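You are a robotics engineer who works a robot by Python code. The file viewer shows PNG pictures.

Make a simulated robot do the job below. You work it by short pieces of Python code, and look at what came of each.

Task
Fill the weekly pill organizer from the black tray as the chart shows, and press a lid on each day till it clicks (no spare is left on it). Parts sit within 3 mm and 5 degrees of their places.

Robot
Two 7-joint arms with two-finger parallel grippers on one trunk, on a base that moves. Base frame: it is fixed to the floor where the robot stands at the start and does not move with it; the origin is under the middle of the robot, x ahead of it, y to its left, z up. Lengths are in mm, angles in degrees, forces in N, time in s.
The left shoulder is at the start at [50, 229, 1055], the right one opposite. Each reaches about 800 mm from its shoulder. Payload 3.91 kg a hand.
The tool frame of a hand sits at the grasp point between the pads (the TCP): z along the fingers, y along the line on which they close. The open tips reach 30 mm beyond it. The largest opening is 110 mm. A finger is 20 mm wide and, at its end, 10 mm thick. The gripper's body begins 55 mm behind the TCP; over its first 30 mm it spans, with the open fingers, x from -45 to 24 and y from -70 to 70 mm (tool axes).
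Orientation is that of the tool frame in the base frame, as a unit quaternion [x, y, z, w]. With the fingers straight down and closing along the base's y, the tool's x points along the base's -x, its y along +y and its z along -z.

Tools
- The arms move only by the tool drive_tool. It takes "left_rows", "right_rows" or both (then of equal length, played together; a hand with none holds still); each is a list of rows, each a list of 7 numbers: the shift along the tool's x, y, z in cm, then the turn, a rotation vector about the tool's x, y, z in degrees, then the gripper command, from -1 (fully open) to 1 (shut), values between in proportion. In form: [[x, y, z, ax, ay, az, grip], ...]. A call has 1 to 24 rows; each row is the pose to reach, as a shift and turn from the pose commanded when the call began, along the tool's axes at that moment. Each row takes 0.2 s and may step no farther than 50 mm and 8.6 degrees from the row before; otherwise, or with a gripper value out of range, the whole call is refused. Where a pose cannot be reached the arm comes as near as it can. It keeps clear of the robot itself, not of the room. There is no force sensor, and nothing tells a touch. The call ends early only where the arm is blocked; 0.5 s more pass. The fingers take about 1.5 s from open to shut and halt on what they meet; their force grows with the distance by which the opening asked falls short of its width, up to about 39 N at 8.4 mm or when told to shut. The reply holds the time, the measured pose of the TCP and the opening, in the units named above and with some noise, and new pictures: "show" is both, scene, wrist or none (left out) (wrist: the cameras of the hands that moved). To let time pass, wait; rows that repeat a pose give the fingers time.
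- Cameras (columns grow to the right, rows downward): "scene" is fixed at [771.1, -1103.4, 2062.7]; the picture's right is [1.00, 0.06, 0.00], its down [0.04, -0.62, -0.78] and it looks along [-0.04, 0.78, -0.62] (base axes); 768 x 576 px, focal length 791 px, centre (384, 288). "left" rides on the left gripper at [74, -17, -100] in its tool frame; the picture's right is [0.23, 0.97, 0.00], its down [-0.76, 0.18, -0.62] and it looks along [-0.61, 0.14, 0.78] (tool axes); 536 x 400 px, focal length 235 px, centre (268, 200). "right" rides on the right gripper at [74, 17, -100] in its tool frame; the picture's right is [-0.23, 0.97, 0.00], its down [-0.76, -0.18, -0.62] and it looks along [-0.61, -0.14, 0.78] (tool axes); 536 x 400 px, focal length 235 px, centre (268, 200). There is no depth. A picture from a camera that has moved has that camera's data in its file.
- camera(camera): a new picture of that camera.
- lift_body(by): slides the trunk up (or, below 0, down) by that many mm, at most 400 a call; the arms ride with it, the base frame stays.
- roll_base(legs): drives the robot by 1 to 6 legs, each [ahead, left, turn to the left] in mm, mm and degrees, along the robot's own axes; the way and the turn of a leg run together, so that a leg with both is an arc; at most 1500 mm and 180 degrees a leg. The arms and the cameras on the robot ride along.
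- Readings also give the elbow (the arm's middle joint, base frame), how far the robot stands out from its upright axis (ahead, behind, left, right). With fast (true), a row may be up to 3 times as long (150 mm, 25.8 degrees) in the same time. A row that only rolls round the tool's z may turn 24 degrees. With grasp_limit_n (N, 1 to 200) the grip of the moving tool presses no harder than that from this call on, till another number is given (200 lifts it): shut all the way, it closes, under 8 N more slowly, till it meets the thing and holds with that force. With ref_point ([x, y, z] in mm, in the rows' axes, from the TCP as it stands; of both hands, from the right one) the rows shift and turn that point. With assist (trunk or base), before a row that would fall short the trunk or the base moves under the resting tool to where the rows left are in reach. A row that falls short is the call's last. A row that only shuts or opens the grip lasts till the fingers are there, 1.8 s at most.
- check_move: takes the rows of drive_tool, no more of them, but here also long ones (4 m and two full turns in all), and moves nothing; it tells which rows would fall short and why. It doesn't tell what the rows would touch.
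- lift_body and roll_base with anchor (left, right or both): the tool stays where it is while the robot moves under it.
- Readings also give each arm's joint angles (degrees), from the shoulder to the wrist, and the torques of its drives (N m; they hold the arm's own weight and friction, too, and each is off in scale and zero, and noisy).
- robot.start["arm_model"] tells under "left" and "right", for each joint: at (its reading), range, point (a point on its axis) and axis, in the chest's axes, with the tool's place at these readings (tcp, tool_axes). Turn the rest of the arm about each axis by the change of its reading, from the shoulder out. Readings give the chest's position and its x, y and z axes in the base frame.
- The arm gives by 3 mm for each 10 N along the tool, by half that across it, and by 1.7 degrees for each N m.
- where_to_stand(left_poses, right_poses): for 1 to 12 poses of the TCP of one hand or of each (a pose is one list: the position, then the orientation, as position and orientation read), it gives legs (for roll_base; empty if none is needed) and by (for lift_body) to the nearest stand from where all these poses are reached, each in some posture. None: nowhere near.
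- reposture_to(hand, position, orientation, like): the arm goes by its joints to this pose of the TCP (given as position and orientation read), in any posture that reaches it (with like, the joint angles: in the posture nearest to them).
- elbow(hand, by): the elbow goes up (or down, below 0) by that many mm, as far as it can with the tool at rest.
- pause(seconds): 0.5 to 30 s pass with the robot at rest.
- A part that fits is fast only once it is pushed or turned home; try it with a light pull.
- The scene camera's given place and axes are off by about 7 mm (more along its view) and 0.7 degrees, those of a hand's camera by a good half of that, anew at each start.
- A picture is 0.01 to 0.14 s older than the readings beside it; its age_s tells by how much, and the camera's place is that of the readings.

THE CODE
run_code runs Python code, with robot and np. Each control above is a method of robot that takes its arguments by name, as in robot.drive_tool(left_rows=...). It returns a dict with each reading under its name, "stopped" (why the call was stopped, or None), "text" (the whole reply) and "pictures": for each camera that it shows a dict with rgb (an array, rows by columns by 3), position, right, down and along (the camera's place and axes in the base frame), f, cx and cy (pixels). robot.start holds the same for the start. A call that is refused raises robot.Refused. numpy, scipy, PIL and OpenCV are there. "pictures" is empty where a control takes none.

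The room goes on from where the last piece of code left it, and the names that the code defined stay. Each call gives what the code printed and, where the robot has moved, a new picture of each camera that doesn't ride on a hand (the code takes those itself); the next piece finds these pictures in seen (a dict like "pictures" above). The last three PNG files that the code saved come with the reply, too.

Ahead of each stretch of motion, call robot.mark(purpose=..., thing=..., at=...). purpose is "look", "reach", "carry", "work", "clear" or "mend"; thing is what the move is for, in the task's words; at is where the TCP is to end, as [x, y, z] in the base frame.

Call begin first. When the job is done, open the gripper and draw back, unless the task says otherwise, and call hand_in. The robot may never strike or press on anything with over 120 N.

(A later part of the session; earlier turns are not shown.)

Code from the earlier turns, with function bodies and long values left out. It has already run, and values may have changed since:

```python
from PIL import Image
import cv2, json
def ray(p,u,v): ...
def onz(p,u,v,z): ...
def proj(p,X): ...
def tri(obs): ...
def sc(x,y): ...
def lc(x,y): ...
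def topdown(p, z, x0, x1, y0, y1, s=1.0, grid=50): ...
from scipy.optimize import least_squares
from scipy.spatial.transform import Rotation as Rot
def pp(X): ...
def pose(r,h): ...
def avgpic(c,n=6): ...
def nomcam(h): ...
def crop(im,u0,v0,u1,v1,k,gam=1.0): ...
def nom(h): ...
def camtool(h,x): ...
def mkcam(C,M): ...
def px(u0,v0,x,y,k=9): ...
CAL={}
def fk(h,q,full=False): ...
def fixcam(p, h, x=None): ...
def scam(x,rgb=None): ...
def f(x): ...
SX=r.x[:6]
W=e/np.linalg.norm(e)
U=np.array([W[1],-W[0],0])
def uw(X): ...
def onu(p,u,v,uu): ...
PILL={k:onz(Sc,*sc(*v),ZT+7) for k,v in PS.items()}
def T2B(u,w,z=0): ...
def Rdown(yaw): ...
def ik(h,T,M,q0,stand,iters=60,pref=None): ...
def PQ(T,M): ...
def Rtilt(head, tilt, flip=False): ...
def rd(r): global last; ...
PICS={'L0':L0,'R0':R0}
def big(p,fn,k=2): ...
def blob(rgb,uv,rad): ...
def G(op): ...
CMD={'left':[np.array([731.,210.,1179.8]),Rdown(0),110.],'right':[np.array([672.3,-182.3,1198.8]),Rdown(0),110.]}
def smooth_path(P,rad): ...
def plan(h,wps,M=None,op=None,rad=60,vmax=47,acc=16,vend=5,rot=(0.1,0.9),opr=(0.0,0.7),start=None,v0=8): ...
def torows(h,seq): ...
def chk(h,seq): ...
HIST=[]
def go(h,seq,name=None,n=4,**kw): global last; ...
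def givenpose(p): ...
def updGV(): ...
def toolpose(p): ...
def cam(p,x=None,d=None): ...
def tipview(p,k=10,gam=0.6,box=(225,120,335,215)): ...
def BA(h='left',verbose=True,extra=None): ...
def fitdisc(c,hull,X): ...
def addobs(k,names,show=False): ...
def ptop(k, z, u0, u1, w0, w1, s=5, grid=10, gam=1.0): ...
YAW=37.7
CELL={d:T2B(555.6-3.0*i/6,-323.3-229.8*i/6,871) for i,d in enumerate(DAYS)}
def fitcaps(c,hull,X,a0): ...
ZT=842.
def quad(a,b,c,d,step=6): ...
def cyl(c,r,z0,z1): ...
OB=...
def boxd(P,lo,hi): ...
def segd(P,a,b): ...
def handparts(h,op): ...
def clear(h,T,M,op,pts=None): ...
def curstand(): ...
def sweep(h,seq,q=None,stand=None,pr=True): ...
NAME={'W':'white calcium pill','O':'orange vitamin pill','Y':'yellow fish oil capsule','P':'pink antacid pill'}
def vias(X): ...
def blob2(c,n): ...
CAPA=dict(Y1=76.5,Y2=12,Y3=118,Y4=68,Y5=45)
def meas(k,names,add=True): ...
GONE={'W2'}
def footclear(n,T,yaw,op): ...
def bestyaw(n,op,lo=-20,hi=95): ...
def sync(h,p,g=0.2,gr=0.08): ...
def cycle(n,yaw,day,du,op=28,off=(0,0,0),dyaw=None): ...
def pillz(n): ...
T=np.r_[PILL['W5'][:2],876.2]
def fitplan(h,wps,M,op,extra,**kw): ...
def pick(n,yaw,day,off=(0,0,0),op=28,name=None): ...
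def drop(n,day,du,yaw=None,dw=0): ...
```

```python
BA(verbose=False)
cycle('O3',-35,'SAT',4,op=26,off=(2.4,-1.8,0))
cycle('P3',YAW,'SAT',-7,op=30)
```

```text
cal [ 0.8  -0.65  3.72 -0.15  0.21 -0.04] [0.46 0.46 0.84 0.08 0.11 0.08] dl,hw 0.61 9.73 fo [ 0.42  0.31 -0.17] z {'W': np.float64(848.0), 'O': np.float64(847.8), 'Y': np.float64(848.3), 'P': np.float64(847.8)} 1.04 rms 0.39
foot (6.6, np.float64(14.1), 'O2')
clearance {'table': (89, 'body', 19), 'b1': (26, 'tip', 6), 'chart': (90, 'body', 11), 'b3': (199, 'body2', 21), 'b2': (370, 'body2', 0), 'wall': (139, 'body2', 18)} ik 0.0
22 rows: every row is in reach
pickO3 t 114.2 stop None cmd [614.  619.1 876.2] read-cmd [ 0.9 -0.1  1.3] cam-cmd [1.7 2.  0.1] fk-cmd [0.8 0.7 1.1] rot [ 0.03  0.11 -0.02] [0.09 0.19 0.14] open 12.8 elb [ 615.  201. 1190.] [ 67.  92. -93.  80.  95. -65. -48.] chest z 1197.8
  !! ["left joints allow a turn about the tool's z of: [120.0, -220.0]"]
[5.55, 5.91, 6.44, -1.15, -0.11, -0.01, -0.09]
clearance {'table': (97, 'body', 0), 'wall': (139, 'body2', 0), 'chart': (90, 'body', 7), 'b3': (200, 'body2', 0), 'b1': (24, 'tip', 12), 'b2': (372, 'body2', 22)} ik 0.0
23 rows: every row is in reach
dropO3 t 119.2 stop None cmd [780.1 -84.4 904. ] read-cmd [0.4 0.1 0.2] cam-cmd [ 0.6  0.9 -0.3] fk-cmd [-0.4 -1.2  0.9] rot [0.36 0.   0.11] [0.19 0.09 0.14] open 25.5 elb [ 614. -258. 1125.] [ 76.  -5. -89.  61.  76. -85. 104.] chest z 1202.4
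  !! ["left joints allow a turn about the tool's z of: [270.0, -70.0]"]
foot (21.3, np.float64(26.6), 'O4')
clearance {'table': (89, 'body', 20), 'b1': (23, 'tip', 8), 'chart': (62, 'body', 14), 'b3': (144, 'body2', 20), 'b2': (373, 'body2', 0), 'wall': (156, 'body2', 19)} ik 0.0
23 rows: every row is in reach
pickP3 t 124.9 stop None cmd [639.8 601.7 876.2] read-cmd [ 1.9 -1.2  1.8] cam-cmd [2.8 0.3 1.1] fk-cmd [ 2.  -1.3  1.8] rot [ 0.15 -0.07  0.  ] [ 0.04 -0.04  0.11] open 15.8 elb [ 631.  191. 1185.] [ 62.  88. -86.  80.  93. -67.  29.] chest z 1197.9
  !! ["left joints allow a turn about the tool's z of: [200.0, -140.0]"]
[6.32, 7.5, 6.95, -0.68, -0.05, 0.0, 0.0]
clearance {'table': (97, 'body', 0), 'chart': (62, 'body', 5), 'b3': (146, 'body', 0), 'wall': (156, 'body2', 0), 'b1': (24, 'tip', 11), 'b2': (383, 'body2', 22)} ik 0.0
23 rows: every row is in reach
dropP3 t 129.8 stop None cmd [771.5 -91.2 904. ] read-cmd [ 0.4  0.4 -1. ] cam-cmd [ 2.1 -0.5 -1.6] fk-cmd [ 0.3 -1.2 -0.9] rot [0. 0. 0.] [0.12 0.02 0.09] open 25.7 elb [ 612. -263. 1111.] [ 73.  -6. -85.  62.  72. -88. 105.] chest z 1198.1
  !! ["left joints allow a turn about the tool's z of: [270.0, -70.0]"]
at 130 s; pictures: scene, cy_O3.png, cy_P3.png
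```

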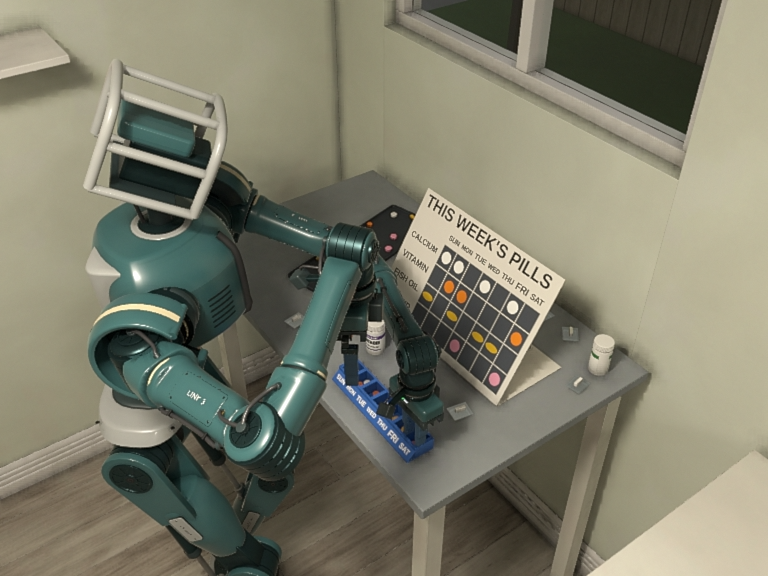

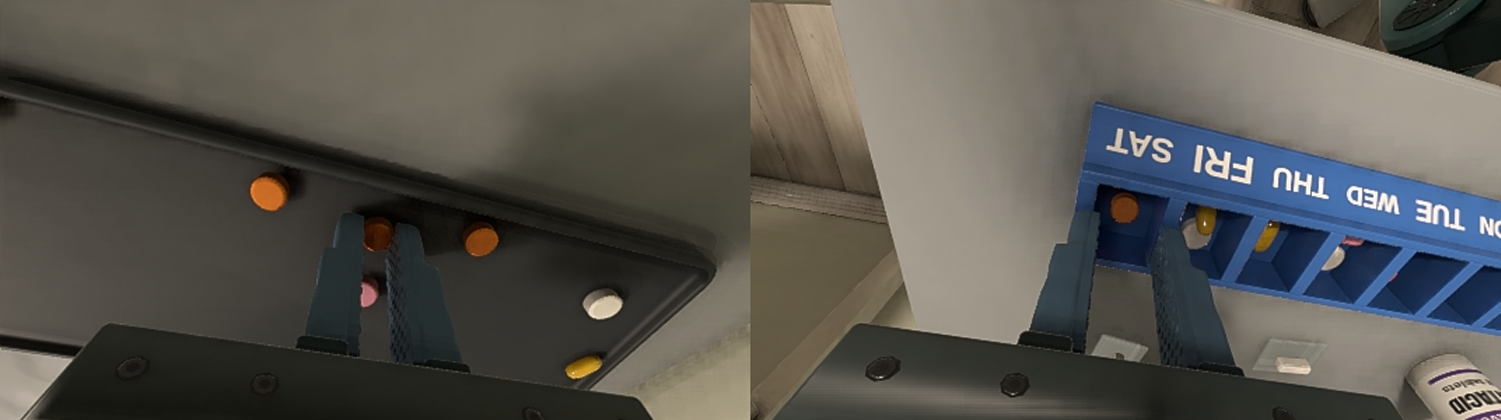

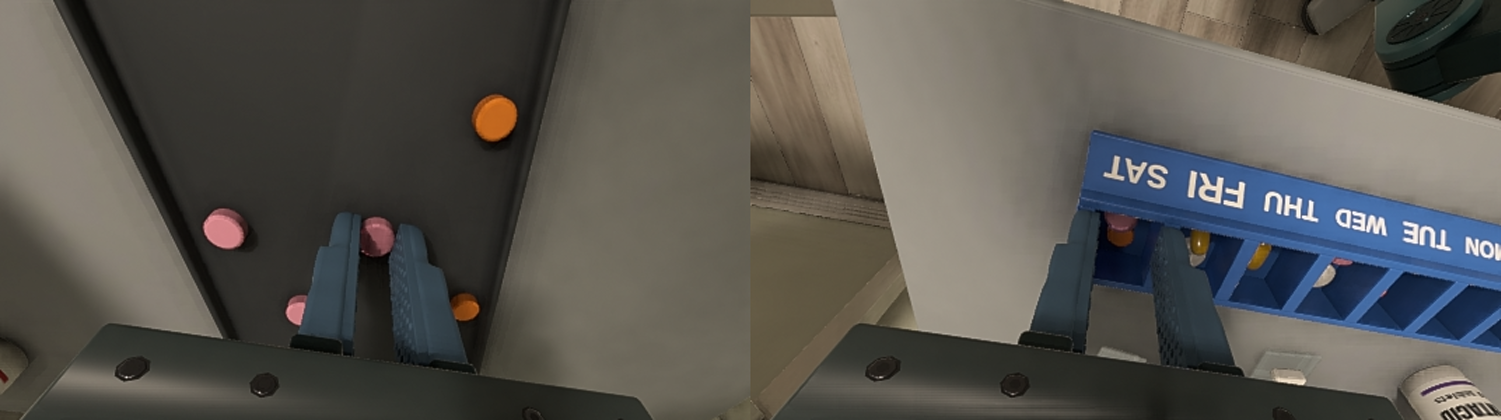

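```python
LID={1:T2B(548,-98,850),2:T2B(623,-155,850),3:T2B(647,-410,850),4:T2B(677,-537,850)}
def patch(k,X,r=40,k_=6,gam=1.0):
    c=cam(k); u,v=proj(c,X); u=int(u);v=int(v); im=cv2.copyMakeBorder(c['rgb'],200,200,200,200,cv2.BORDER_CONSTANT)
    t=crop(im,u+200-r,v+200-r,u+200+r,v+200+r,k_,gam).copy(); cv2.putText(t,k,(4,14),0,0.5,(255,255,0),1); return t
rows=[np.hstack([patch(k,LID[l],36,5) for k,l in r]) for r in [[('L0',1),('L6',2),('L7',2),('dropW3',2)],[('L6',3),('L7',3),('dropY4',3),('L2',3)],[('L6',4),('dropO1',4),('dropW3',4),('L2',4)]]]
Image.fromarray(np.vstack(rows)).save('t.png')
Image.fromarray(crop(PICS['L3']['rgb'],40,0,140,50,12)).save('b.png')
```

```text
at 130 s; pictures: t.png, b.png
```

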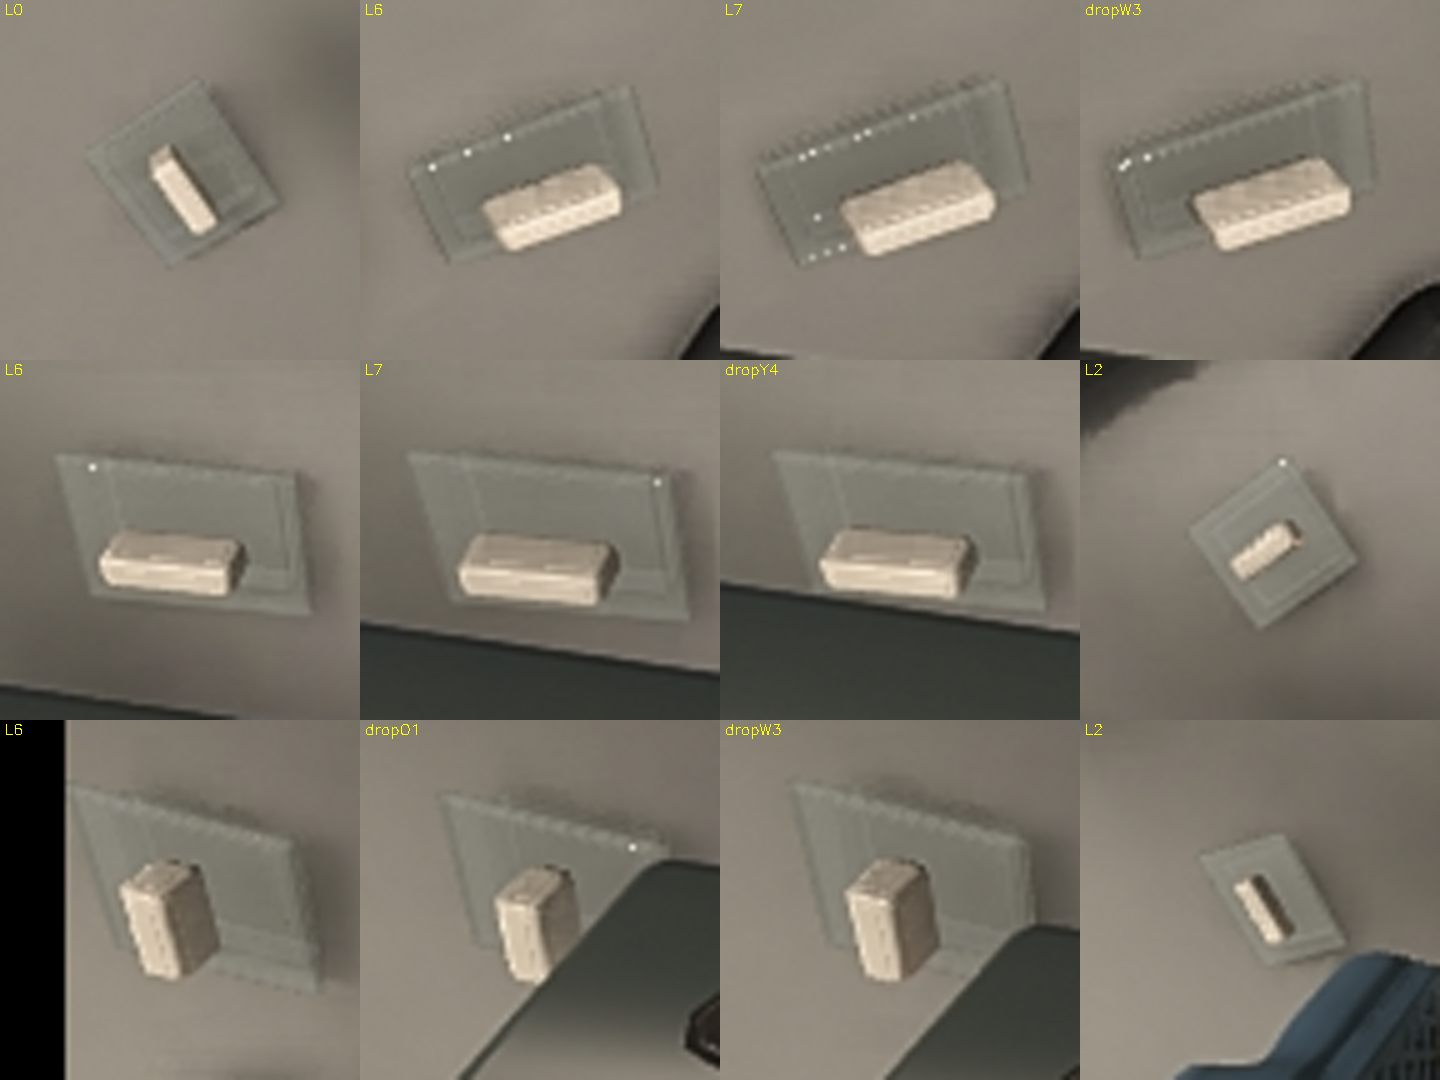

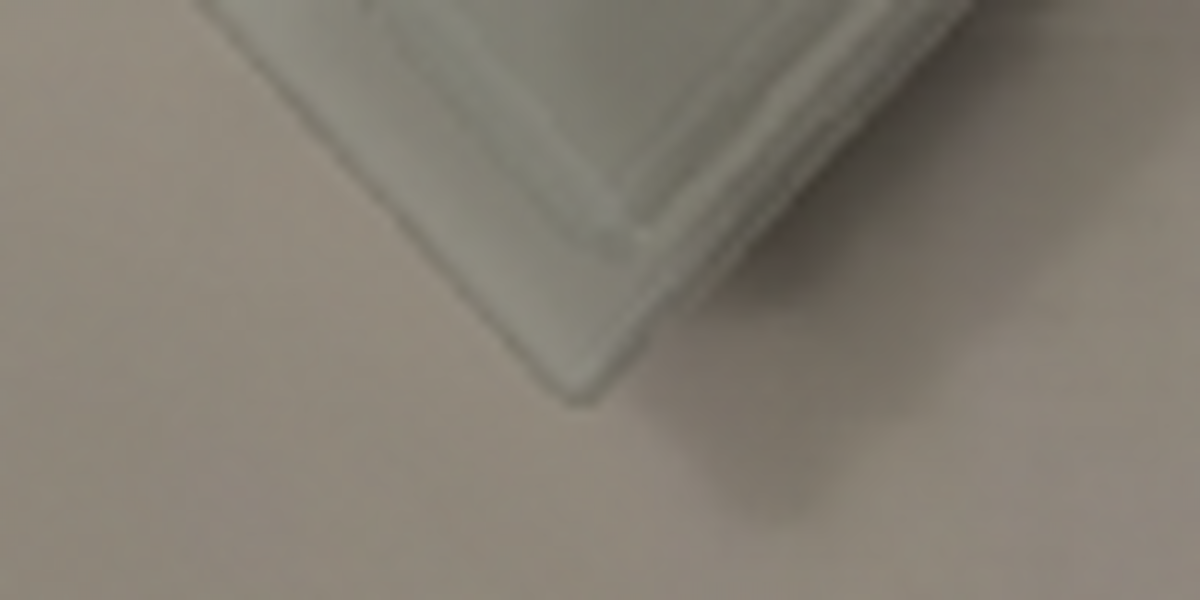

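```python
from scipy.ndimage import map_coordinates, gaussian_filter
def handmask(p,extra=()):
    h=p['h']; c=mkcam(*camtool(h,CAL[h])); o=p['r'][h+'_opening']/2; m=np.zeros((400,536),np.uint8)
    def hull(P): cv2.fillConvexPoly(m,cv2.convexHull(proj(c,np.array(P,float)).round().astype(np.int32)),1)
    for s in (-1,1):
        hull([[x,s*y,z] for x in(-11,11) for y in(o-1,o+12) for z in(0,31)])
        hull([[x,s*y,z] for x in(-12,12) for y in(o-1,o+17) for z in(-55,8)])
    for P in extra: hull(P)
    poly=np.array([[0,300],[70,227],[458,280],[536,360],[536,400],[0,400]]) if h=='left' else np.array([[0,400],[75,315],[110,255],[460,203],[536,262],[536,400]])
    cv2.fillPoly(m,[poly],1); return cv2.dilate(m,np.ones((5,5),np.uint8))
def findedge(img,mask,c,A,B,sign,n=8,R=3.0,thr=3):
    # returns (t, pixel) of the edge; sign: brightness rises (+) or falls (-) toward the 3D side given later
    out=[]
    for t in np.linspace(0.12,0.88,n):
        X=A+t*(B-A); uv=proj(c,X); d=proj(c,X+0.01*(B-A))-uv; d/=np.linalg.norm(d); nn=np.array([-d[1],d[0]])
        if nn@(proj(c,X+sign)-uv)<0: nn=-nn
        if not(R+2<uv[0]<533-R and R+2<uv[1]<397-R) or mask[int(uv[1]),int(uv[0])]: continue
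        s=np.arange(-R-.6,R+.61,0.1); pr=np.mean([map_coordinates(img,[uv[1]+s*nn[1]+k*d[1],uv[0]+s*nn[0]+k*d[0]],order=3,prefilter=False) for k in(-1,0,1)],0)
        g=pr[10:]-pr[:-10]; i=np.argmax(g)
        if g[i]<thr or i==0 or i==len(g)-1: continue
        out.append((t,uv+nn*s[5+i],nn))
    return out
ORG=np.array([*((CELL['SUN']+CELL['SAT'])/2)[:2],37.9,871.,38.3,36.,30.3])
def orgaxes(o): a=np.radians(o[2]); return np.array([np.cos(a),np.sin(a),0]),np.array([-np.sin(a),np.cos(a),0])
def cell(o,i): eu,ew=orgaxes(o); return np.array([o[0],o[1],o[3]])-ew*(i-3)*o[4]
def orgedges(o,cells=range(7)):
    eu,ew=orgaxes(o); E=[]
    for i in cells:
        c=cell(o,i); a=eu*o[5]/2; b=ew*o[6]/2
        E+=[(c-a-b,c-a+b,-eu),(c+a-b,c+a+b,eu),(c-a+b,c+a+b,ew),(c-a-b,c+a-b,-ew)]
    return E
def orgobs(k,o,R=3.0,cells=range(7),extra=()):
    p=PICS[k] if isinstance(k,str) else k; c=cam(p); img=p['rgb'][...,2].astype(float); m=handmask(p,extra); out=[]
    for j,(A,B,sg) in enumerate(orgedges(o,cells)):
        for t,uv,nn in findedge(img,m,c,A,B,sg,n=6,R=R,thr=5): out.append((j,t,uv,nn))
    return out
def orgres(c,o,obs,cells=range(7)):
    E=orgedges(o,cells); X=np.array([E[j][0]+t*(E[j][1]-E[j][0]) for j,t,_,_ in obs]); 
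    return ((proj(c,X)-np.array([q[2] for q in obs]))*np.array([q[3] for q in obs])).sum(1)
KS=['L0','L1','L2','L6','L7']+[k for k in HIST if k.startswith('drop')]
def camx(h,tp,cal,d):
    C2,M2=camtool(h,cal); Rt=Rot.from_rotvec(np.radians(d[3:])).as_matrix()@tp[1]; return mkcam(tp[0]+d[:3]+Rt@C2,Rt@M2)
for it,R in enumerate([3.5,2.0]):
    OO={k:orgobs(k,ORG,R) for k in KS}; tp={k:toolpose(PICS[k]) for k in KS}
    def f(x):
        D=x[7:].reshape(-1,6); out=[(D/[.55,.55,.55,.1,.1,.1]).ravel()]
        for k,d in zip(KS,D): out.append(orgres(camx('left',tp[k],CAL['left'],d),x[:7],OO[k])/0.6)
        return np.concatenate(out)
    r=least_squares(f,np.r_[ORG,np.zeros(6*len(KS))],loss='soft_l1',f_scale=1.0,x_scale=1.0); ORG=r.x[:7]
    for k,d in zip(KS,r.x[7:].reshape(-1,6)): PICS[k]['d']=d
    print(ORG.round(2))
for k in KS: e=orgres(cam(k),ORG,OO[k]); print(k,len(e),np.median(np.abs(e)).round(2),PICS[k]['d'].round(2))
def draw(im,c,segs,box,k,col=(255,0,0)):
    for A,B in segs:
        a=(proj(c,A)-box[:2]+.5)*k; b=(proj(c,B)-box[:2]+.5)*k
        cv2.line(im,tuple((a*16).astype(int)),tuple((b*16).astype(int)),col,1,cv2.LINE_AA,4)
box=np.array([0,40,500,240]); im=crop(PICS['dropW1']['rgb'],*box,3,0.7).copy(); draw(im,cam('dropW1'),[e[:2] for e in orgedges(ORG)],box,3); Image.fromarray(im).save('t.png')
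```

```text
[707.41   3.93  38.08 870.72  38.35  36.76  30.51]
[707.43   3.91  38.08 870.73  38.35  36.76  30.54]
L0 23 0.13 [-0.01 -0.1   0.13 -0.02 -0.03 -0.01]
L1 28 0.1 [-0.25 -0.45 -0.01 -0.08  0.04 -0.06]
L2 109 0.1 [ 0.25  0.03  0.44 -0.08 -0.07  0.04]
L6 98 0.09 [ 0.52 -0.32 -0.43 -0.01 -0.02  0.02]
L7 88 0.09 [ 0.4  -1.51 -0.52  0.   -0.01  0.01]
dropY4 84 0.1 [ 0.87 -0.52  0.15 -0.02 -0.03  0.04]
dropW3 103 0.1 [ 0.23 -0.79 -0.1  -0.01 -0.01 -0.  ]
dropO1 90 0.1 [-1.59  0.8   0.22  0.   -0.   -0.07]
dropO5 127 0.1 [-0.62  0.93 -0.42  0.05  0.01 -0.03]
dropY2 119 0.11 [-1.54  0.79 -1.12 -0.05 -0.02  0.02]
dropW1 142 0.1 [-0.53  0.6   0.02  0.1   0.04 -0.08]
dropP1 131 0.1 [ 0.28  0.63  0.12 -0.03 -0.03 -0.07]
dropY5 136 0.1 [-0.71  1.06 -0.57  0.04  0.01  0.04]
dropW5 131 0.11 [ 0.61 -0.56  0.64  0.1   0.06  0.06]
dropY3 130 0.1 [0.27 0.09 0.59 0.04 0.04 0.01]
dropO3 116 0.1 [ 0.22 -0.22  0.13  0.01  0.02 -0.02]
dropP3 114 0.1 [-0.22 -0.14  0.14  0.03  0.04  0.  ]
at 130 s; pictures: t.png
```

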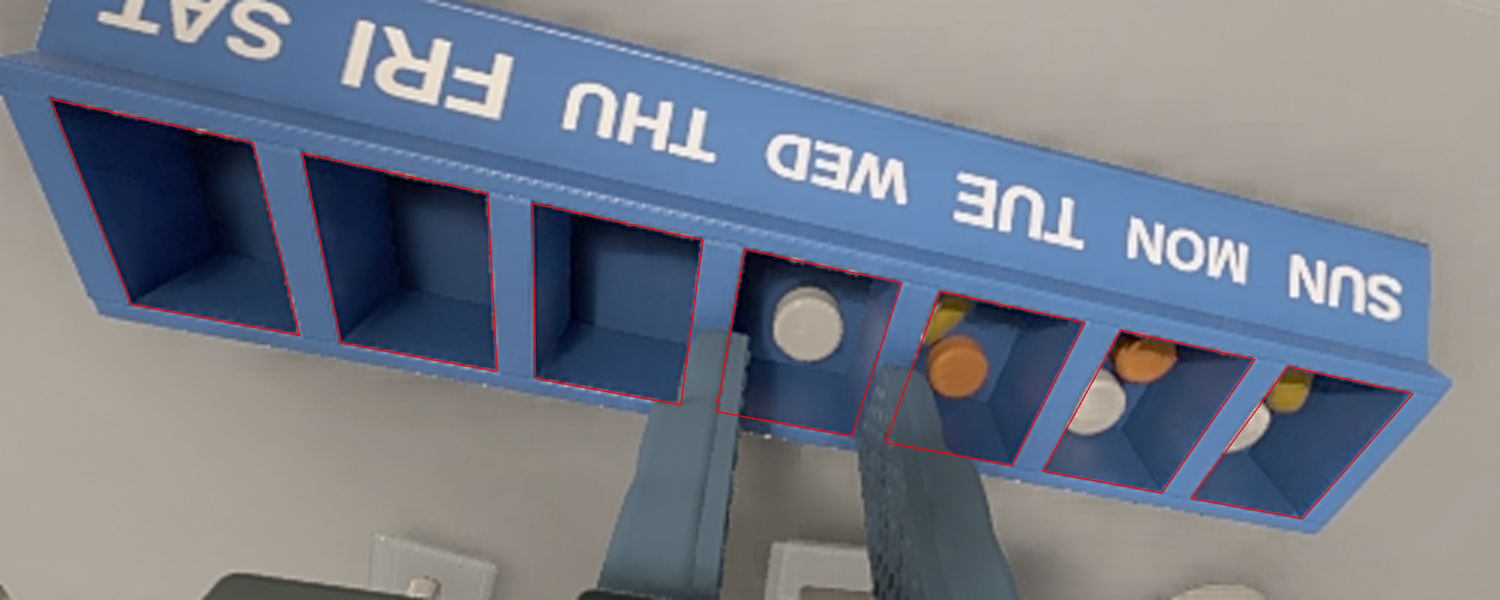

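```python
def seg(k,X,r,kind,dbg=False):
    c=cam(k) if isinstance(k,str) else k; u,v=proj(c,X); u=int(u);v=int(v); K=5
    im=cv2.copyMakeBorder(c['rgb'],200,200,200,200,cv2.BORDER_REPLICATE)[v+200-r:v+200+r,u+200-r:u+200+r].astype(np.float32)
    a=cv2.resize(im,None,fx=K,fy=K,interpolation=cv2.INTER_CUBIC); rg=(a[...,0]-a[...,1])/(a.mean(2)+1)*100
    if kind=='tab':
        b=a[...,0]; bg=np.median(b); m=(b>bg+14)&(rg>3)
        m=cv2.morphologyEx(m.astype(np.uint8),cv2.MORPH_OPEN,np.ones((9,9),np.uint8))
    else:
        s=cv2.GaussianBlur(rg,(0,0),2.5); bg=np.median(np.r_[s[:10].ravel(),s[-10:].ravel(),s[:,:10].ravel(),s[:,-10:].ravel()]); lo=np.percentile(s,6)
        m=cv2.morphologyEx((s<(bg+lo)/2).astype(np.uint8),cv2.MORPH_OPEN,np.ones((3,3),np.uint8))
    nl,lab,stt,cen=cv2.connectedComponentsWithStats(m)
    i=max(range(1,nl),key=lambda i:stt[i,4]/(1+(np.linalg.norm(cen[i]-r*K)/(r*K*.5))**4))
    hull=cv2.convexHull(np.argwhere(lab==i)[:,::-1].astype(np.int32))[:,0]
    return (hull+.5)/K-.5+[u-r,v-r]
LG=dict(L=42.,Wd=37.,zp=847.,tp=2.,tl=22.,tw=6.5,th=12.)
def lidframe(l): a=np.radians(l[2]); return np.array([[np.cos(a),-np.sin(a),0],[np.sin(a),np.cos(a),0],[0,0,1]])
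def boxpts(hx,hy,z0,z1,bev=0):
    if bev==0: return np.array([[x,y,z] for x in(-hx,hx) for y in(-hy,hy) for z in(z0,z1)])
    return np.array([[sx*(hx-bx),sy*(hy-by),z] for sx in(-1,1) for sy in(-1,1) for bx,by,z in[(bev,0,z0),(0,bev,z0),(bev,0,z1-bev),(0,bev,z1-bev),(bev,bev,z1)]])
th=np.linspace(0,2*np.pi,24,endpoint=False); DIRS=np.stack([np.cos(th),np.sin(th)],1)
V=[('L0',1,30),('L1',1,22),('L0',2,26),('L1',2,20),('L6',2,36),('L7',2,36),('dropW3',2,38),('L6',3,36),('L7',3,38),('dropY4',3,38),('L2',3,26),('L1',3,20),('L2',4,22),('L6',4,36)]
SG=[(k,l,seg(k,LID[l],r,'tab'),seg(k,LID[l],r,'plate')) for k,l,r in V]
LP={1:np.r_[LID[1][:2],48],2:np.r_[LID[2][:2],-5],3:np.r_[LID[3][:2],-48],4:np.r_[LID[4][:2],30]}
def lidpts(l,g):
    R_=lidframe(l); c0=np.array([l[0],l[1],g[2]])
    return boxpts(g[4]/2,g[5]/2,0,g[6],0.8)@R_.T+c0, boxpts(g[0]/2,g[1]/2,-g[3],0)@R_.T+c0
def f(x):
    g=x[:7]; out=[[(g[3]-2)/.3]]
    for k,l,ht,hp in SG:
        c=CC[k]; tb,pl=lidpts(x[7+3*(l-1):10+3*(l-1)],g)
        out.append((proj(c,tb)@DIRS.T).max(0)-(ht@DIRS.T).max(0)); out.append(((proj(c,pl)@DIRS.T).max(0)-(hp@DIRS.T).max(0))*.7)
    return np.concatenate(out)
CC={k:cam(k) for k,_,_ in V}
r=least_squares(f,np.r_[list(LG.values()),np.concatenate([LP[i] for i in range(1,5)])],loss='cauchy',f_scale=0.6)
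g=r.x[:7]; print(dict(zip(LG,g.round(2)))); LP={i:r.x[7+3*(i-1):10+3*(i-1)] for i in range(1,5)}; print(LP)
def boxsegs(hx,hy,z0,z1):
    P=lambda x,y,z:np.array([x*hx,y*hy,z]); S=[]
    for z in(z0,z1): S+=[(P(-1,-1,z),P(1,-1,z)),(P(1,-1,z),P(1,1,z)),(P(1,1,z),P(-1,1,z)),(P(-1,1,z),P(-1,-1,z))]
    return S+[(P(x,y,z0),P(x,y,z1)) for x in(-1,1) for y in(-1,1)]
def lidsegs(c0,R_,g): return [(R_@a+c0,R_@b+c0) for a,b in boxsegs(g[4]/2,g[5]/2,0,g[6])+boxsegs(g[0]/2,g[1]/2,0,0)[:4]]
tiles=[]
for k,l,ht,hp in SG[:12]:
    c=cam(k); u,v=proj(c,LID[l]).astype(int); t=patch(k,LID[l],36,5); box=np.array([u-36,v-36,0,0])
    draw(t,c,lidsegs(np.r_[LP[l][:2],g[2]],lidframe(LP[l]),g),box,5)
    for hh in(ht,hp): cv2.polylines(t,[((hh-box[:2]+.5)*5).astype(np.int32)],True,(0,0,255),1)
    tiles.append(t)
Image.fromarray(np.vstack([np.hstack(tiles[i:i+4]) for i in(0,4,8)])).save('t.png')
```

```text
{'L': np.float64(40.7), 'Wd': np.float64(32.2), 'zp': np.float64(849.18), 'tp': np.float64(6.19), 'tl': np.float64(21.9), 'tw': np.float64(6.05), 'th': np.float64(9.46)}
{1: array([490.08598366, 264.6317495 ,  50.88253547]), 2: array([584.99360379, 269.09665001,  -7.39863689]), 3: array([763.64869894,  83.83939305, -47.7946956 ]), 4: array([866.46854144,   2.78638978,  31.4577701 ])}
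at 130 s; pictures: t.png
```

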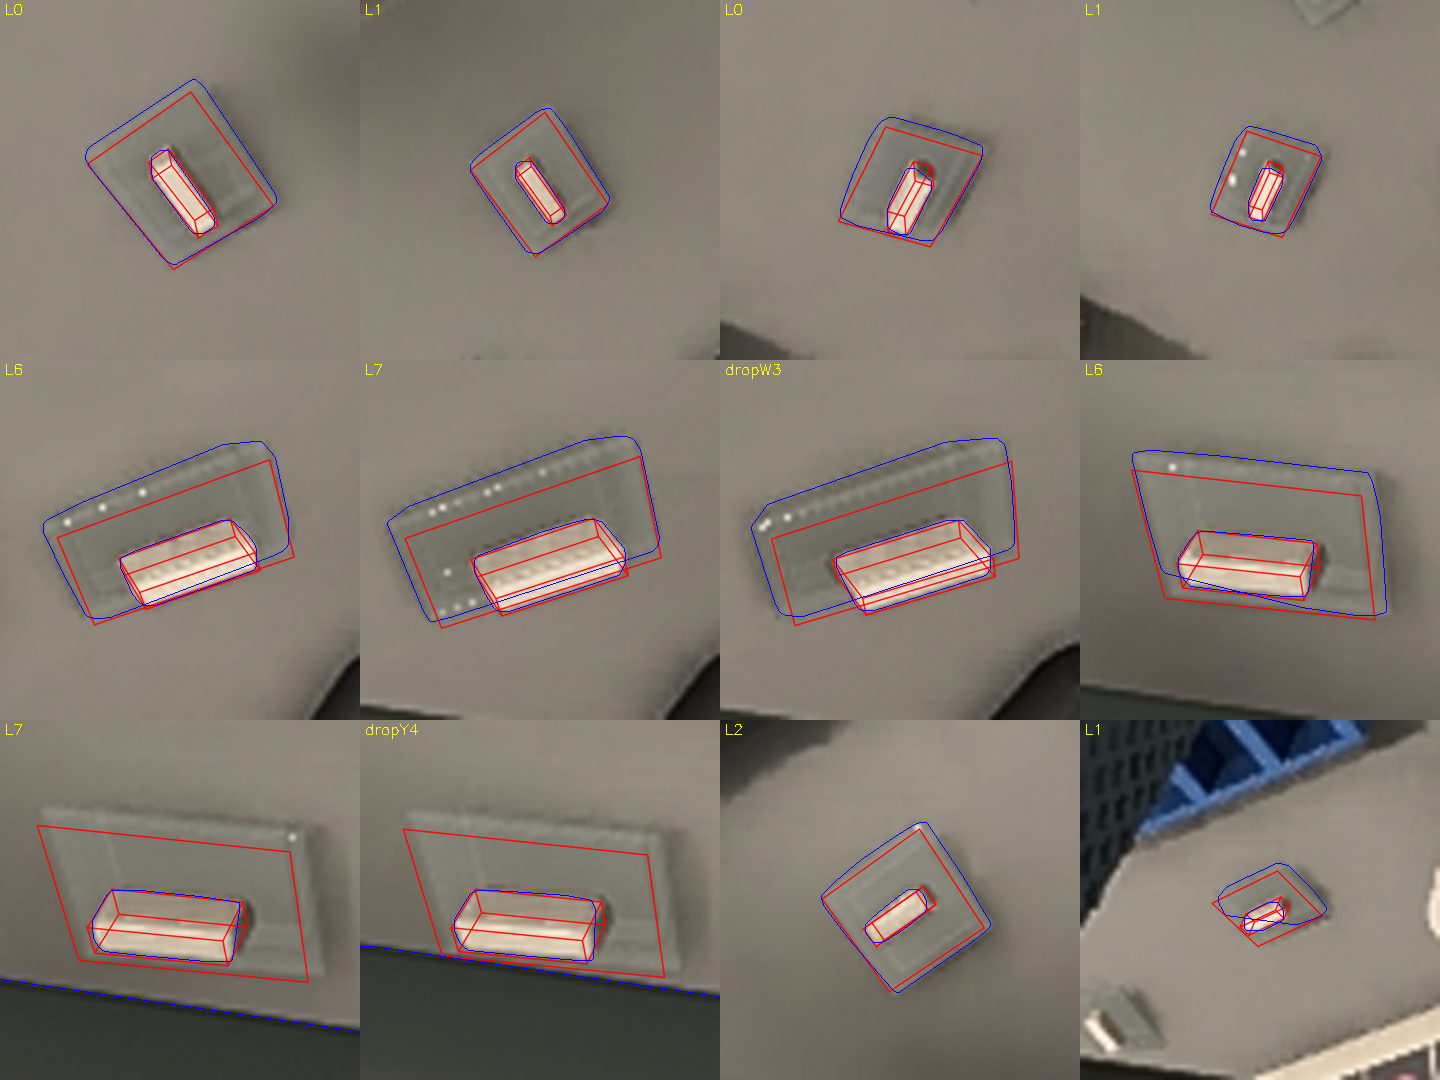

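```python
cr=cam('R2')
print('table2 corner',uw(onz(cr,*lc(396,413),842)),uw(onz(cr,*lc(500,470),842)),'leg foot',uw(onz(cr,*lc(476,241),0)),'t1 leg',uw(onz(cr,*lc(560,123),0)),'corner',uw(onz(cr,*lc(517,274),842)),'baseboard',uw(onz(cr,*lc(507,458),0)),uw(onz(cr,*lc(590,380),0)))
c=cam('pickW5'); print('back edge',[ (onz(c,*lc(*a),841.5)@U).round(1) for a in [(1028,586),(925,574),(120,470),(10,457)]],uw(onz(c,*lc(1028,586),841.5)))
ct=mkcam(*camtool('left',CAL['left']))
def onx(c,uv,ax,val): o,d=ray(c,*uv); return (o+d*(val-o[ax])/d[ax]).round(1)
print('rail low',[onx(ct,lc(*a),2,-55) for a in [(152,463),(908,568)]],[onx(ct,lc(*a),0,24) for a in [(152,463),(908,568),(25,606),(1003,703)]])
Sn=avgpic('scene',8); Sc2=scam(SX,Sn['rgb'])
im=crop(Sn['rgb'],300,215,460,460,5,0.7).copy(); box=np.array([300,215,0,0])
for h in ['left','right']:
    T,R=pose(last,h); R=R.as_matrix(); bx,cp=handparts(h,last[h+'_opening'])
    for n in ['body','body2']:
        lo,hi=map(np.array,bx[n]); m=(lo+hi)/2; m[2]=0
        draw(im,Sc2,[(T+R@(a+m),T+R@(b+m)) for a,b in boxsegs((hi[0]-lo[0])/2,(hi[1]-lo[1])/2,lo[2],hi[2])],box,5)
    for n,(a,b,r_) in cp.items():
        X=T+R@np.array(b,float); uv=(proj(Sc2,X)-box[:2]+.5)*5; cv2.circle(im,tuple(uv.astype(int)),int(5*791*r_/((X-Sc2['position'])@Sc2['along'])),(255,255,0),1)
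Image.fromarray(im).save('s.png')
q=avgpic('right',4); big(q,'r.png')
```

```text
table2 corner [ 459. -919.  842.] [ 625. -923.  842.] leg foot [ 517. -977.    0.] t1 leg [ 517. -612.    0.] corner [ 468. -674.  842.] baseboard [ 1090. -1616.     0.] [ 1090. -1134.     0.]
back edge [np.float64(1083.2), np.float64(1084.3), np.float64(1084.9), np.float64(1085.7)] [1083.  361.  842.]
rail low [array([ 22.5, -54.6, -55. ]), array([ 23.2,  54.4, -55. ])] [array([ 24. , -53.5, -56.2]), array([ 24. ,  53.3, -55.6]), array([ 24. , -53.7, -74.2]), array([ 24. ,  53.5, -74.2])]
at 130 s; pictures: s.png, r.png
```

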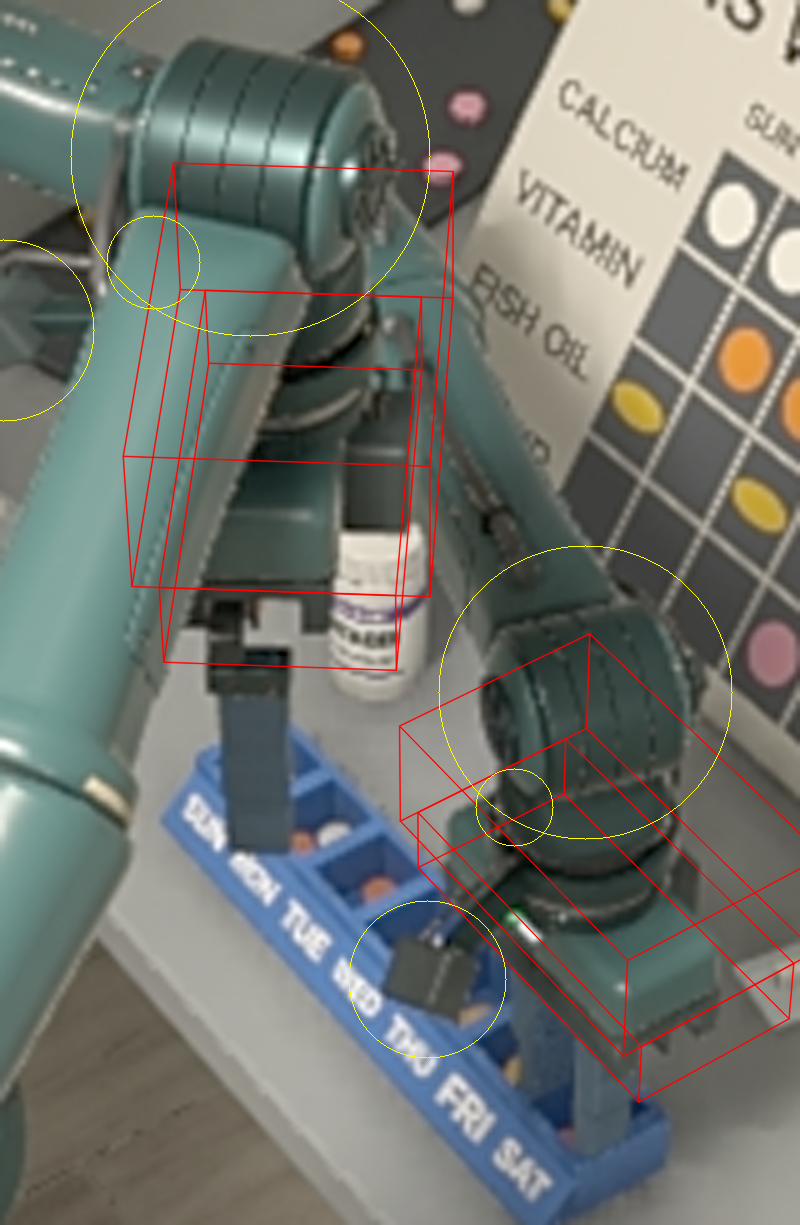

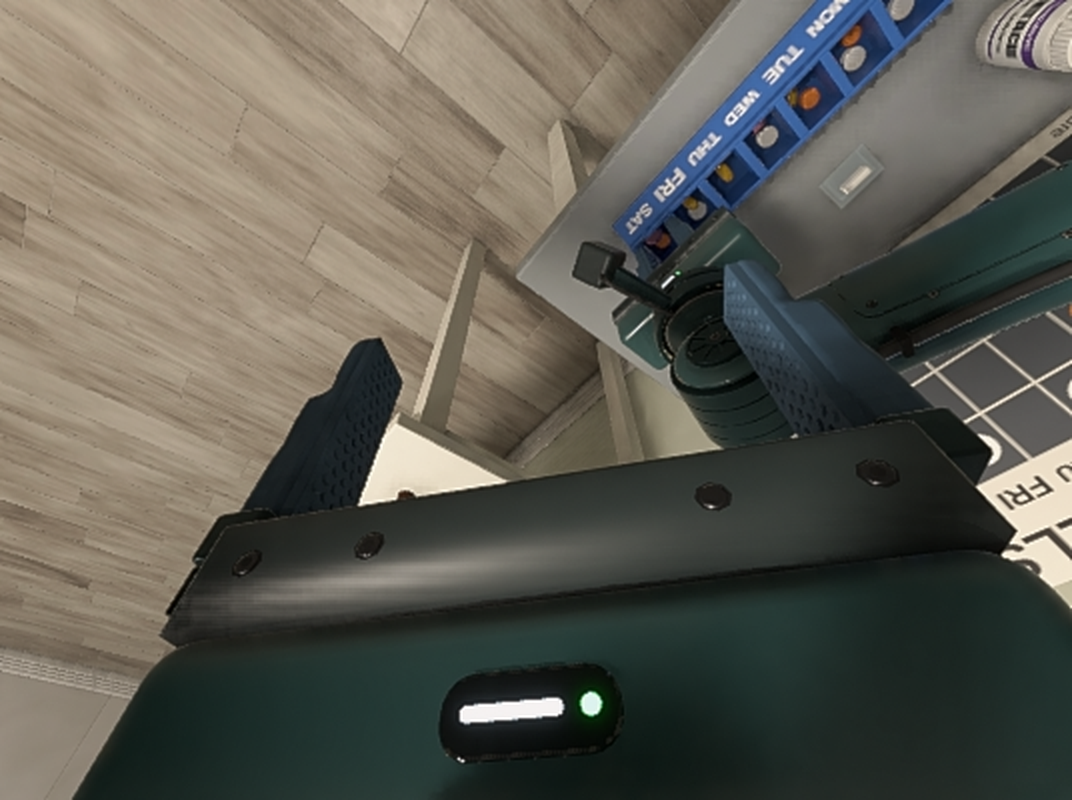

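```python
WALLU=1098.
def handparts(h,op):
    s=1 if h=='left' else -1; o=op/2
    boxes={'tip':([-10,-o-10,5],[10,o+10,30]),'finger':([-12,-o-17,-55],[12,o+17,5]),'body':([-25,-56,-118],[25,56,-55]),'box':([-47,-32,-132],[-24,32,-62])}
    caps={'cam':([82,-19*s,-110],[82,-19*s,-110],22),'arm':([80,-19*s,-115],[30,0,-140],12),'wrist':([0,0,-125],[0,0,-165],37),'wj':([0,0,-190],[0,0,-190],47)}
    return boxes,caps
def clear(h,T,M,op,pts=None):
    boxes,caps=handparts(h,op); res=[]
    wc=[(n,T+M@np.array(a,float),T+M@np.array(b,float),r) for n,(a,b,r) in caps.items()]
    if pts is not None: mid=(pts[5]+pts[3])/2; wc+=[('fore',pts[5],mid,37),('fore2',mid,pts[3],46),('elbow',pts[3],pts[3],62),('upper',pts[3],pts[1],52)]
    for on,P in OB.items():
        Pl=(P-T)@M
        for n,(lo,hi) in boxes.items(): res.append((boxd(Pl,lo,hi).min(),on,n))
        for n,a,b,r in wc: res.append((segd(P,a,b).min()-r,on,n))
    for n,(lo,hi) in boxes.items():
        cs=np.array([[x,y,z] for x in (lo[0],hi[0]) for y in (lo[1],hi[1]) for z in (lo[2],hi[2])])@M.T+T
        res.append((WALLU-(cs@U).max(),'wall',n))
        if n[0]=='b': res.append((cs[:,2].min()-ZT,'table',n))
    for n,a,b,r in wc: res.append((WALLU-max(a@U,b@U)-r,'wall',n)); res.append((min(a[2],b[2])-r-ZT,'table',n))
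    return sorted(res)
Sc=scam(SX)
for n,(u,v) in dict(pelvis=(135,420),rhip=(125,468),rknee=(240,556),chestfront=(243,290)).items():
    o,d=ray(Sc,u,v); print(n,[(o+d*(yy-o[1])/d[1]).round() for yy in (0,-130,-200)])
for n,a in [('lid5',(1114,773)),('lid6',(1089,594))]: print(n,uw(onz(Sc,*sc(*a),857)),'ref lid4',uw(onz(Sc,*sc(701,866),857)),uw(np.r_[LP[4][:2],0]))
TH=np.degrees(np.arctan2(U[1],U[0]))
def grasp(P,head,tilt,flip):
    M=Rtilt(head,tilt,flip); return np.array(P)-(30-3)*M[:,2]+[0,0,10*np.sin(np.radians(abs(tilt)))],M
cands={'5':[(T2B(927,-624,852),52+d) for d in(0,)],'6':[(T2B(1032,-503,852),86+d) for d in(0,15)],'7':[(T2B(1025,-418,852),TH+d) for d in(0,75,90)]}
for n,l in cands.items():
    for P,hd in l:
        for flip in(False,True):
            print(n,round(hd-TH),'camup' if flip else 'camdown',[(t,)+tuple((round(c[0]),c[1],c[2]) for c in clear('right',*grasp(P,hd,t,flip),20)[:1]) for t in(0,10,20,30,40)])
```

```text
pelvis [array([176.,   0., 776.]), array([ 247., -130.,  929.]), array([ 285., -200., 1011.])]
rhip [array([119.,   0., 610.]), array([ 197., -130.,  782.]), array([ 238., -200.,  875.])]
rknee [array([343.,   0., 271.]), array([ 394., -130.,  484.]), array([ 421., -200.,  598.])]
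chestfront [array([ 453.,    0., 1148.]), array([ 491., -130., 1257.]), array([ 511., -200., 1315.])]
lid5 [ 924. -625.  857.] ref lid4 [ 675. -538.  857.] [ 678. -539.    0.]
lid6 [1028. -504.  857.] ref lid4 [ 675. -538.  857.] [ 678. -539.    0.]
5 13 camdown [(0, (15, 'b2', 'box')), (10, (18, 'chart', 'wj')), (20, (20, 'chart', 'body')), (30, (20, 'chart', 'body')), (40, (19, 'chart', 'body'))]
5 13 camup [(0, (21, 'chart', 'wj')), (10, (18, 'chart', 'wj')), (20, (20, 'chart', 'body')), (30, (20, 'chart', 'body')), (40, (19, 'chart', 'body'))]
6 47 camdown [(0, (8, 'wall', 'body')), (10, (18, 'wall', 'body')), (20, (26, 'b2', 'body')), (30, (9, 'b2', 'body')), (40, (0, 'b2', 'body'))]
6 47 camup [(0, (-26, 'wall', 'cam')), (10, (-9, 'wall', 'cam')), (20, (10, 'wall', 'cam')), (30, (0, 'b2', 'box')), (40, (0, 'b2', 'body'))]
6 62 camdown [(0, (5, 'wall', 'body')), (10, (12, 'wall', 'body')), (20, (15, 'b2', 'cam')), (30, (6, 'b2', 'cam')), (40, (0, 'b2', 'body'))]
6 62 camup [(0, (-11, 'wall', 'cam')), (10, (1, 'wall', 'cam')), (20, (13, 'b2', 'box')), (30, (0, 'b2', 'box')), (40, (0, 'b2', 'box'))]
7 0 camdown [(0, (26, 'wall', 'box')), (10, (42, 'wall', 'box')), (20, (19, 'chart', 'wj')), (30, (-3, 'chart', 'wj')), (40, (-19, 'chart', 'wj'))]
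7 0 camup [(0, (-31, 'wall', 'cam')), (10, (-6, 'wall', 'cam')), (20, (19, 'chart', 'wj')), (30, (-3, 'chart', 'wj')), (40, (-19, 'chart', 'wj'))]
7 75 camdown [(0, (12, 'wall', 'body')), (10, (16, 'wall', 'body')), (20, (20, 'wall', 'body')), (30, (24, 'wall', 'body')), (40, (20, 'b2', 'cam'))]
7 75 camup [(0, (11, 'wall', 'cam')), (10, (16, 'wall', 'body')), (20, (20, 'wall', 'body')), (30, (24, 'wall', 'body')), (40, (28, 'wall', 'body'))]
7 90 camdown [(0, (17, 'wall', 'body')), (10, (17, 'wall', 'body')), (20, (17, 'wall', 'body')), (30, (13, 'b2', 'cam')), (40, (1, 'b2', 'cam'))]
7 90 camup [(0, (17, 'wall', 'body')), (10, (17, 'wall', 'body')), (20, (17, 'wall', 'body')), (30, (17, 'wall', 'body')), (40, (17, 'wall', 'body'))]
at 130 s; pictures: none, as the robot has not moved
```

```python
import itertools,time
OBc={k:v[::3] if k=='chart' else v[::4] for k,v in OB.items()}
edge=np.vstack([np.linspace(T2B(750,-570,842),T2B(902,-568,1102),60),np.linspace(T2B(902,-568,1102),T2B(893,-141,1102),80)])
OBALL=np.vstack([edge,OB['chart'][::25],OBc['b2'],OBc['b1']])
def footok(u,w,hr,m=25):
    a=np.radians(hr); f=np.array([np.cos(a),np.sin(a)]); l=np.array([-np.sin(a),np.cos(a)])
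    tb=np.vstack([np.linspace([468,-676],[468,0],60),np.linspace([468,-676],[700,-676],20),np.linspace([458,-920],[458,-1400],40),np.linspace([458,-920],[700,-920],20)])-[u,w]
    P=np.stack([tb@f,tb@l,0*tb[:,0]],1); d1=boxd(P,[-240,-155,-1],[50,155,1]).min()-60
    lg=np.array([[517,-618],[517,-977]])-[u,w]; P=np.stack([lg@f,lg@l,0*lg[:,0]],1); d2=boxd(P,[-150,-170,-1],[170,170,1]).min()-60-30
    return min(d1,d2)
def shoulder(u,w,hr,z,s=-1):
    a=np.radians(hr); return T2B(u+50*np.cos(a)-s*229*np.sin(a),w+50*np.sin(a)+s*229*np.cos(a),z)
def elbows(S,Wr,n=np.arange(-60,61,15)):
    d=np.linalg.norm(Wr-S)
    if d>603 or d<240: return None
    e=(Wr-S)/d; a=(311**2-300.6**2+d*d)/(2*d); r=np.sqrt(311**2-a*a)
    rt=np.cross(e,[0,0,1]); rt/=np.linalg.norm(rt); up=np.cross(rt,e)
    return [(ang,S+a*e+r*(np.cos(np.radians(ang))*rt+np.sin(np.radians(ang))*up)) for ang in n]
def armclear(S,E,Wr):
    mid=(E+Wr)/2; return min(segd(OBALL,Wr,mid).min()-37,segd(OBALL,mid,E).min()-46,np.linalg.norm(OBALL-E,axis=1).min()-62,E[2]-62-ZT-60)
GC={}
for n,P,hd,ds in [('5',T2B(927,-626,852),52,(0,10,20)),('6',T2B(1031,-505,852),86,(-10,0,10)),('7w',T2B(1025,-418,852),TH+90,(0,-10,-20)),]:
    GC[n]=[]
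    for d in ds:
        for t in (0,10,15,20,25,30,40,50):
            for flip in(False,True):
                T,M=grasp(P,hd+d,t,flip); c=clear('right',T,M,20)[0][0]
                if c>12: GC[n].append((d,t,flip,T,M,c))
    print(n,len(GC[n]))
res=[];t0=time.time()
for hr in(30,45,60,75,90):
  for w in range(-600,-1051,-50):
    us=[u for u in range(150,400,10) if footok(u,w,hr)>=25]
    if not us: continue
    u=max(us)
    for z in(1100,1190,1270):
        S=shoulder(u,w,hr,z); row=[]
        for n in GC:
            best=(-99,)
            for d,t,flip,T,M,c in GC[n]:
                Wr=T-190*M[:,2]; es=elbows(S,Wr,(-20,0,20,45))
                if es is None: continue
                for ang,E in es:
                    v=min(armclear(S,E,Wr)-10,c,22)-0.12*t-0.15*abs(d)-0.03*abs(ang)
                    if v>best[0]: best=(round(v,1),d,t,flip,ang,round(np.linalg.norm(Wr-S)))
            row.append(best)
        res.append((min(b[0] for b in row),u,w,hr,z,row))
res.sort(key=lambda r:-r[0]); print(time.time()-t0)
for r_ in res[:25]: print(r_)
```

```text
5 48
6 12
7w 42
4.1141111850738525
(np.float64(12.8), 220, -600, 75, 1100, [(22.0, 0, 0, True, 0, 474), (np.float64(12.8), 10, 25, False, 0, 530), (14.5, -10, 50, True, 0, 552)])
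(np.float64(12.8), 210, -650, 75, 1100, [(22.0, 0, 0, True, 0, 485), (np.float64(12.8), 10, 25, False, 0, 545), (14.5, -10, 50, True, 0, 567)])
(np.float64(12.8), 190, -700, 75, 1100, [(22.0, 0, 0, True, 0, 511), (np.float64(12.8), 10, 25, False, 0, 574), (14.5, -10, 50, True, 0, 595)])
(np.float64(12.8), 210, -700, 90, 1100, [(22.0, 0, 0, True, 0, 490), (np.float64(12.8), 10, 25, False, 0, 549), (14.5, -10, 50, True, 0, 570)])
(np.float64(12.8), 210, -750, 90, 1100, [(22.0, 0, 0, True, 0, 495), (np.float64(12.8), 10, 25, False, 0, 557), (14.5, -10, 50, True, 0, 578)])
(np.float64(12.8), 210, -800, 90, 1100, [(22.0, 0, 0, True, 0, 504), (np.float64(12.8), 10, 25, False, 0, 570), (14.5, -10, 50, True, 0, 591)])
(np.float64(12.4), 220, -650, 90, 1100, [(22.0, 0, 0, True, 0, 480), (np.float64(12.4), 10, 25, False, 0, 535), (14.5, -10, 50, True, 0, 557)])
(np.float64(11.9), 250, -800, 60, 1100, [(22.0, 0, 0, True, 0, 517), (np.float64(16.9), 10, 20, False, -20, 602), (np.float64(11.9), -20, 50, False, 0, 586)])
(np.float64(11.9), 190, -750, 75, 1100, [(22.0, 0, 0, True, 0, 522), (np.float64(12.8), 10, 25, False, 0, 587), (np.float64(11.9), -20, 50, False, 0, 584)])
(np.float64(11.9), 210, -800, 75, 1100, [(22.0, 0, 0, True, 0, 518), (np.float64(12.8), 10, 25, False, 0, 586), (np.float64(11.9), -20, 50, False, 0, 584)])
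(np.float64(11.9), 220, -850, 75, 1100, [(22.0, 0, 0, True, 0, 529), (np.float64(12.8), 10, 25, False, 0, 598), (np.float64(11.9), -20, 50, False, 0, 597)])
(np.float64(11.9), 210, -850, 90, 1100, [(22.0, 0, 0, True, 0, 519), (np.float64(12.8), 10, 25, False, 0, 586), (np.float64(11.9), -20, 50, False, 0, 584)])
(np.float64(9.6), 210, -650, 75, 1190, [(22.0, 0, 0, True, 0, 499), (np.float64(11.3), 10, 25, False, 0, 560), (np.float64(9.6), -10, 50, True, 0, 589)])
(np.float64(8.8), 220, -600, 75, 1190, [(22.0, 0, 0, True, 0, 488), (np.float64(9.1), 10, 25, False, 0, 546), (np.float64(8.8), -10, 50, True, 0, 575)])
(np.float64(8.7), 210, -800, 90, 1190, [(22.0, 0, 0, True, 0, 518), (np.float64(12.8), 10, 25, False, 0, 584), (np.float64(8.7), -20, 50, True, 0, 589)])
(np.float64(7.8), 210, -750, 90, 1190, [(22.0, 0, 0, True, 0, 508), (np.float64(12.4), 10, 25, False, 0, 572), (np.float64(7.8), -20, 50, False, 0, 576)])
(np.float64(7.0), 190, -600, 60, 1100, [(22.0, 0, 0, True, 0, 517), (np.float64(9.0), 10, 30, False, 0, 567), (np.float64(7.0), -20, 50, False, -20, 572)])
(np.float64(4.8), 220, -600, 90, 1100, [(22.0, 0, 0, True, 0, 485), (np.float64(9.0), 10, 30, False, 0, 528), (np.float64(4.8), -10, 50, True, 0, 557)])
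(np.float64(4.0), 210, -700, 90, 1190, [(22.0, 0, 0, True, 0, 503), (np.float64(9.0), 10, 30, False, 0, 555), (np.float64(4.0), -10, 50, True, 0, 593)])
(np.float64(3.1), 220, -650, 90, 1190, [(22.0, 0, 0, True, 0, 494), (np.float64(9.0), 10, 30, False, 0, 543), (np.float64(3.1), -10, 50, True, 0, 580)])
(np.float64(0.7), 190, -700, 75, 1190, [(22.0, 0, 0, True, 0, 524), (np.float64(9.0), 10, 30, False, 0, 579), (np.float64(0.7), -20, 50, False, 0, 593)])
(np.float64(-3.3), 170, -650, 60, 1100, [(22.0, 0, 0, True, 0, 543), (np.float64(9.0), 10, 30, False, 0, 595), (np.float64(-3.3), -20, 50, True, 0, 602)])
(np.float64(-7.4), 190, -600, 60, 1190, [(22.0, 0, 0, True, 0, 530), (np.float64(9.0), 10, 30, False, 0, 582), (np.float64(-7.4), -20, 50, True, 0, 595)])
(np.float64(-7.4), 220, -600, 90, 1190, [(22.0, 0, 0, True, 0, 499), (np.float64(9.0), 10, 30, False, 0, 545), (np.float64(-7.4), -20, 50, True, 0, 554)])
(np.float64(-10.1), 220, -600, 75, 1270, [(22.0, 0, 0, True, 0, 514), (np.float64(9.0), 10, 30, False, 0, 565), (np.float64(-10.1), -20, 50, True, 0, 582)])
at 130 s; pictures: none, as the robot has not moved
```

```python
T=np.r_[LP[4][:2],882.5]; T0=CMD['left'][0]; M=Rdown(LP[4][2])
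seq=plan('left',[T0+[0,0,30],T+[0,0,48],T],M,24,rad=35,acc=12,vend=2)
if sweep('left',seq)>15 and chk('left',seq):
    robot.mark(purpose='reach',thing='lid for SAT',at=[float(T[0]),float(T[1]),879.])
    p=go('left',seq,'lid4a',n=8); sync('left',p)
    box=np.array([200,100,340,220]); im=crop(p['rgb'],*box,9,0.8).copy(); Image.fromarray(im).save('f0.png')
    draw(im,cam(p),lidsegs(np.r_[LP[4][:2],g[2]],lidframe(LP[4]),g),box,9); Image.fromarray(im).save('f.png'); big(p,'l.png')
```

```text
clearance {'table': (96, 'body', 7), 'b1': (128, 'elbow', 0), 'chart': (59, 'tip', 7), 'b3': (348, 'elbow', 5), 'b2': (259, 'box', 7), 'wall': (369, 'box', 7)} ik 0.0
8 rows: every row is in reach
lid4a t 131.8 stop None cmd [866.5   2.8 882.5] read-cmd [-0.7 -0.1 -1.2] cam-cmd [1.  0.3 1.1] fk-cmd [0.4 0.3 0. ] rot [-0.22 -0.06 -0.02] [-0.16 -0.15  0.1 ] open 24.8 elb [ 631. -242. 1115.] [ 74.  -1. -83.  44.  74. -83.  77.] chest z 1199.5
  !! ["left joints allow a turn about the tool's z of: [250.0, -100.0]"]
at 132 s; pictures: scene, f0.png, f.png, l.png
```

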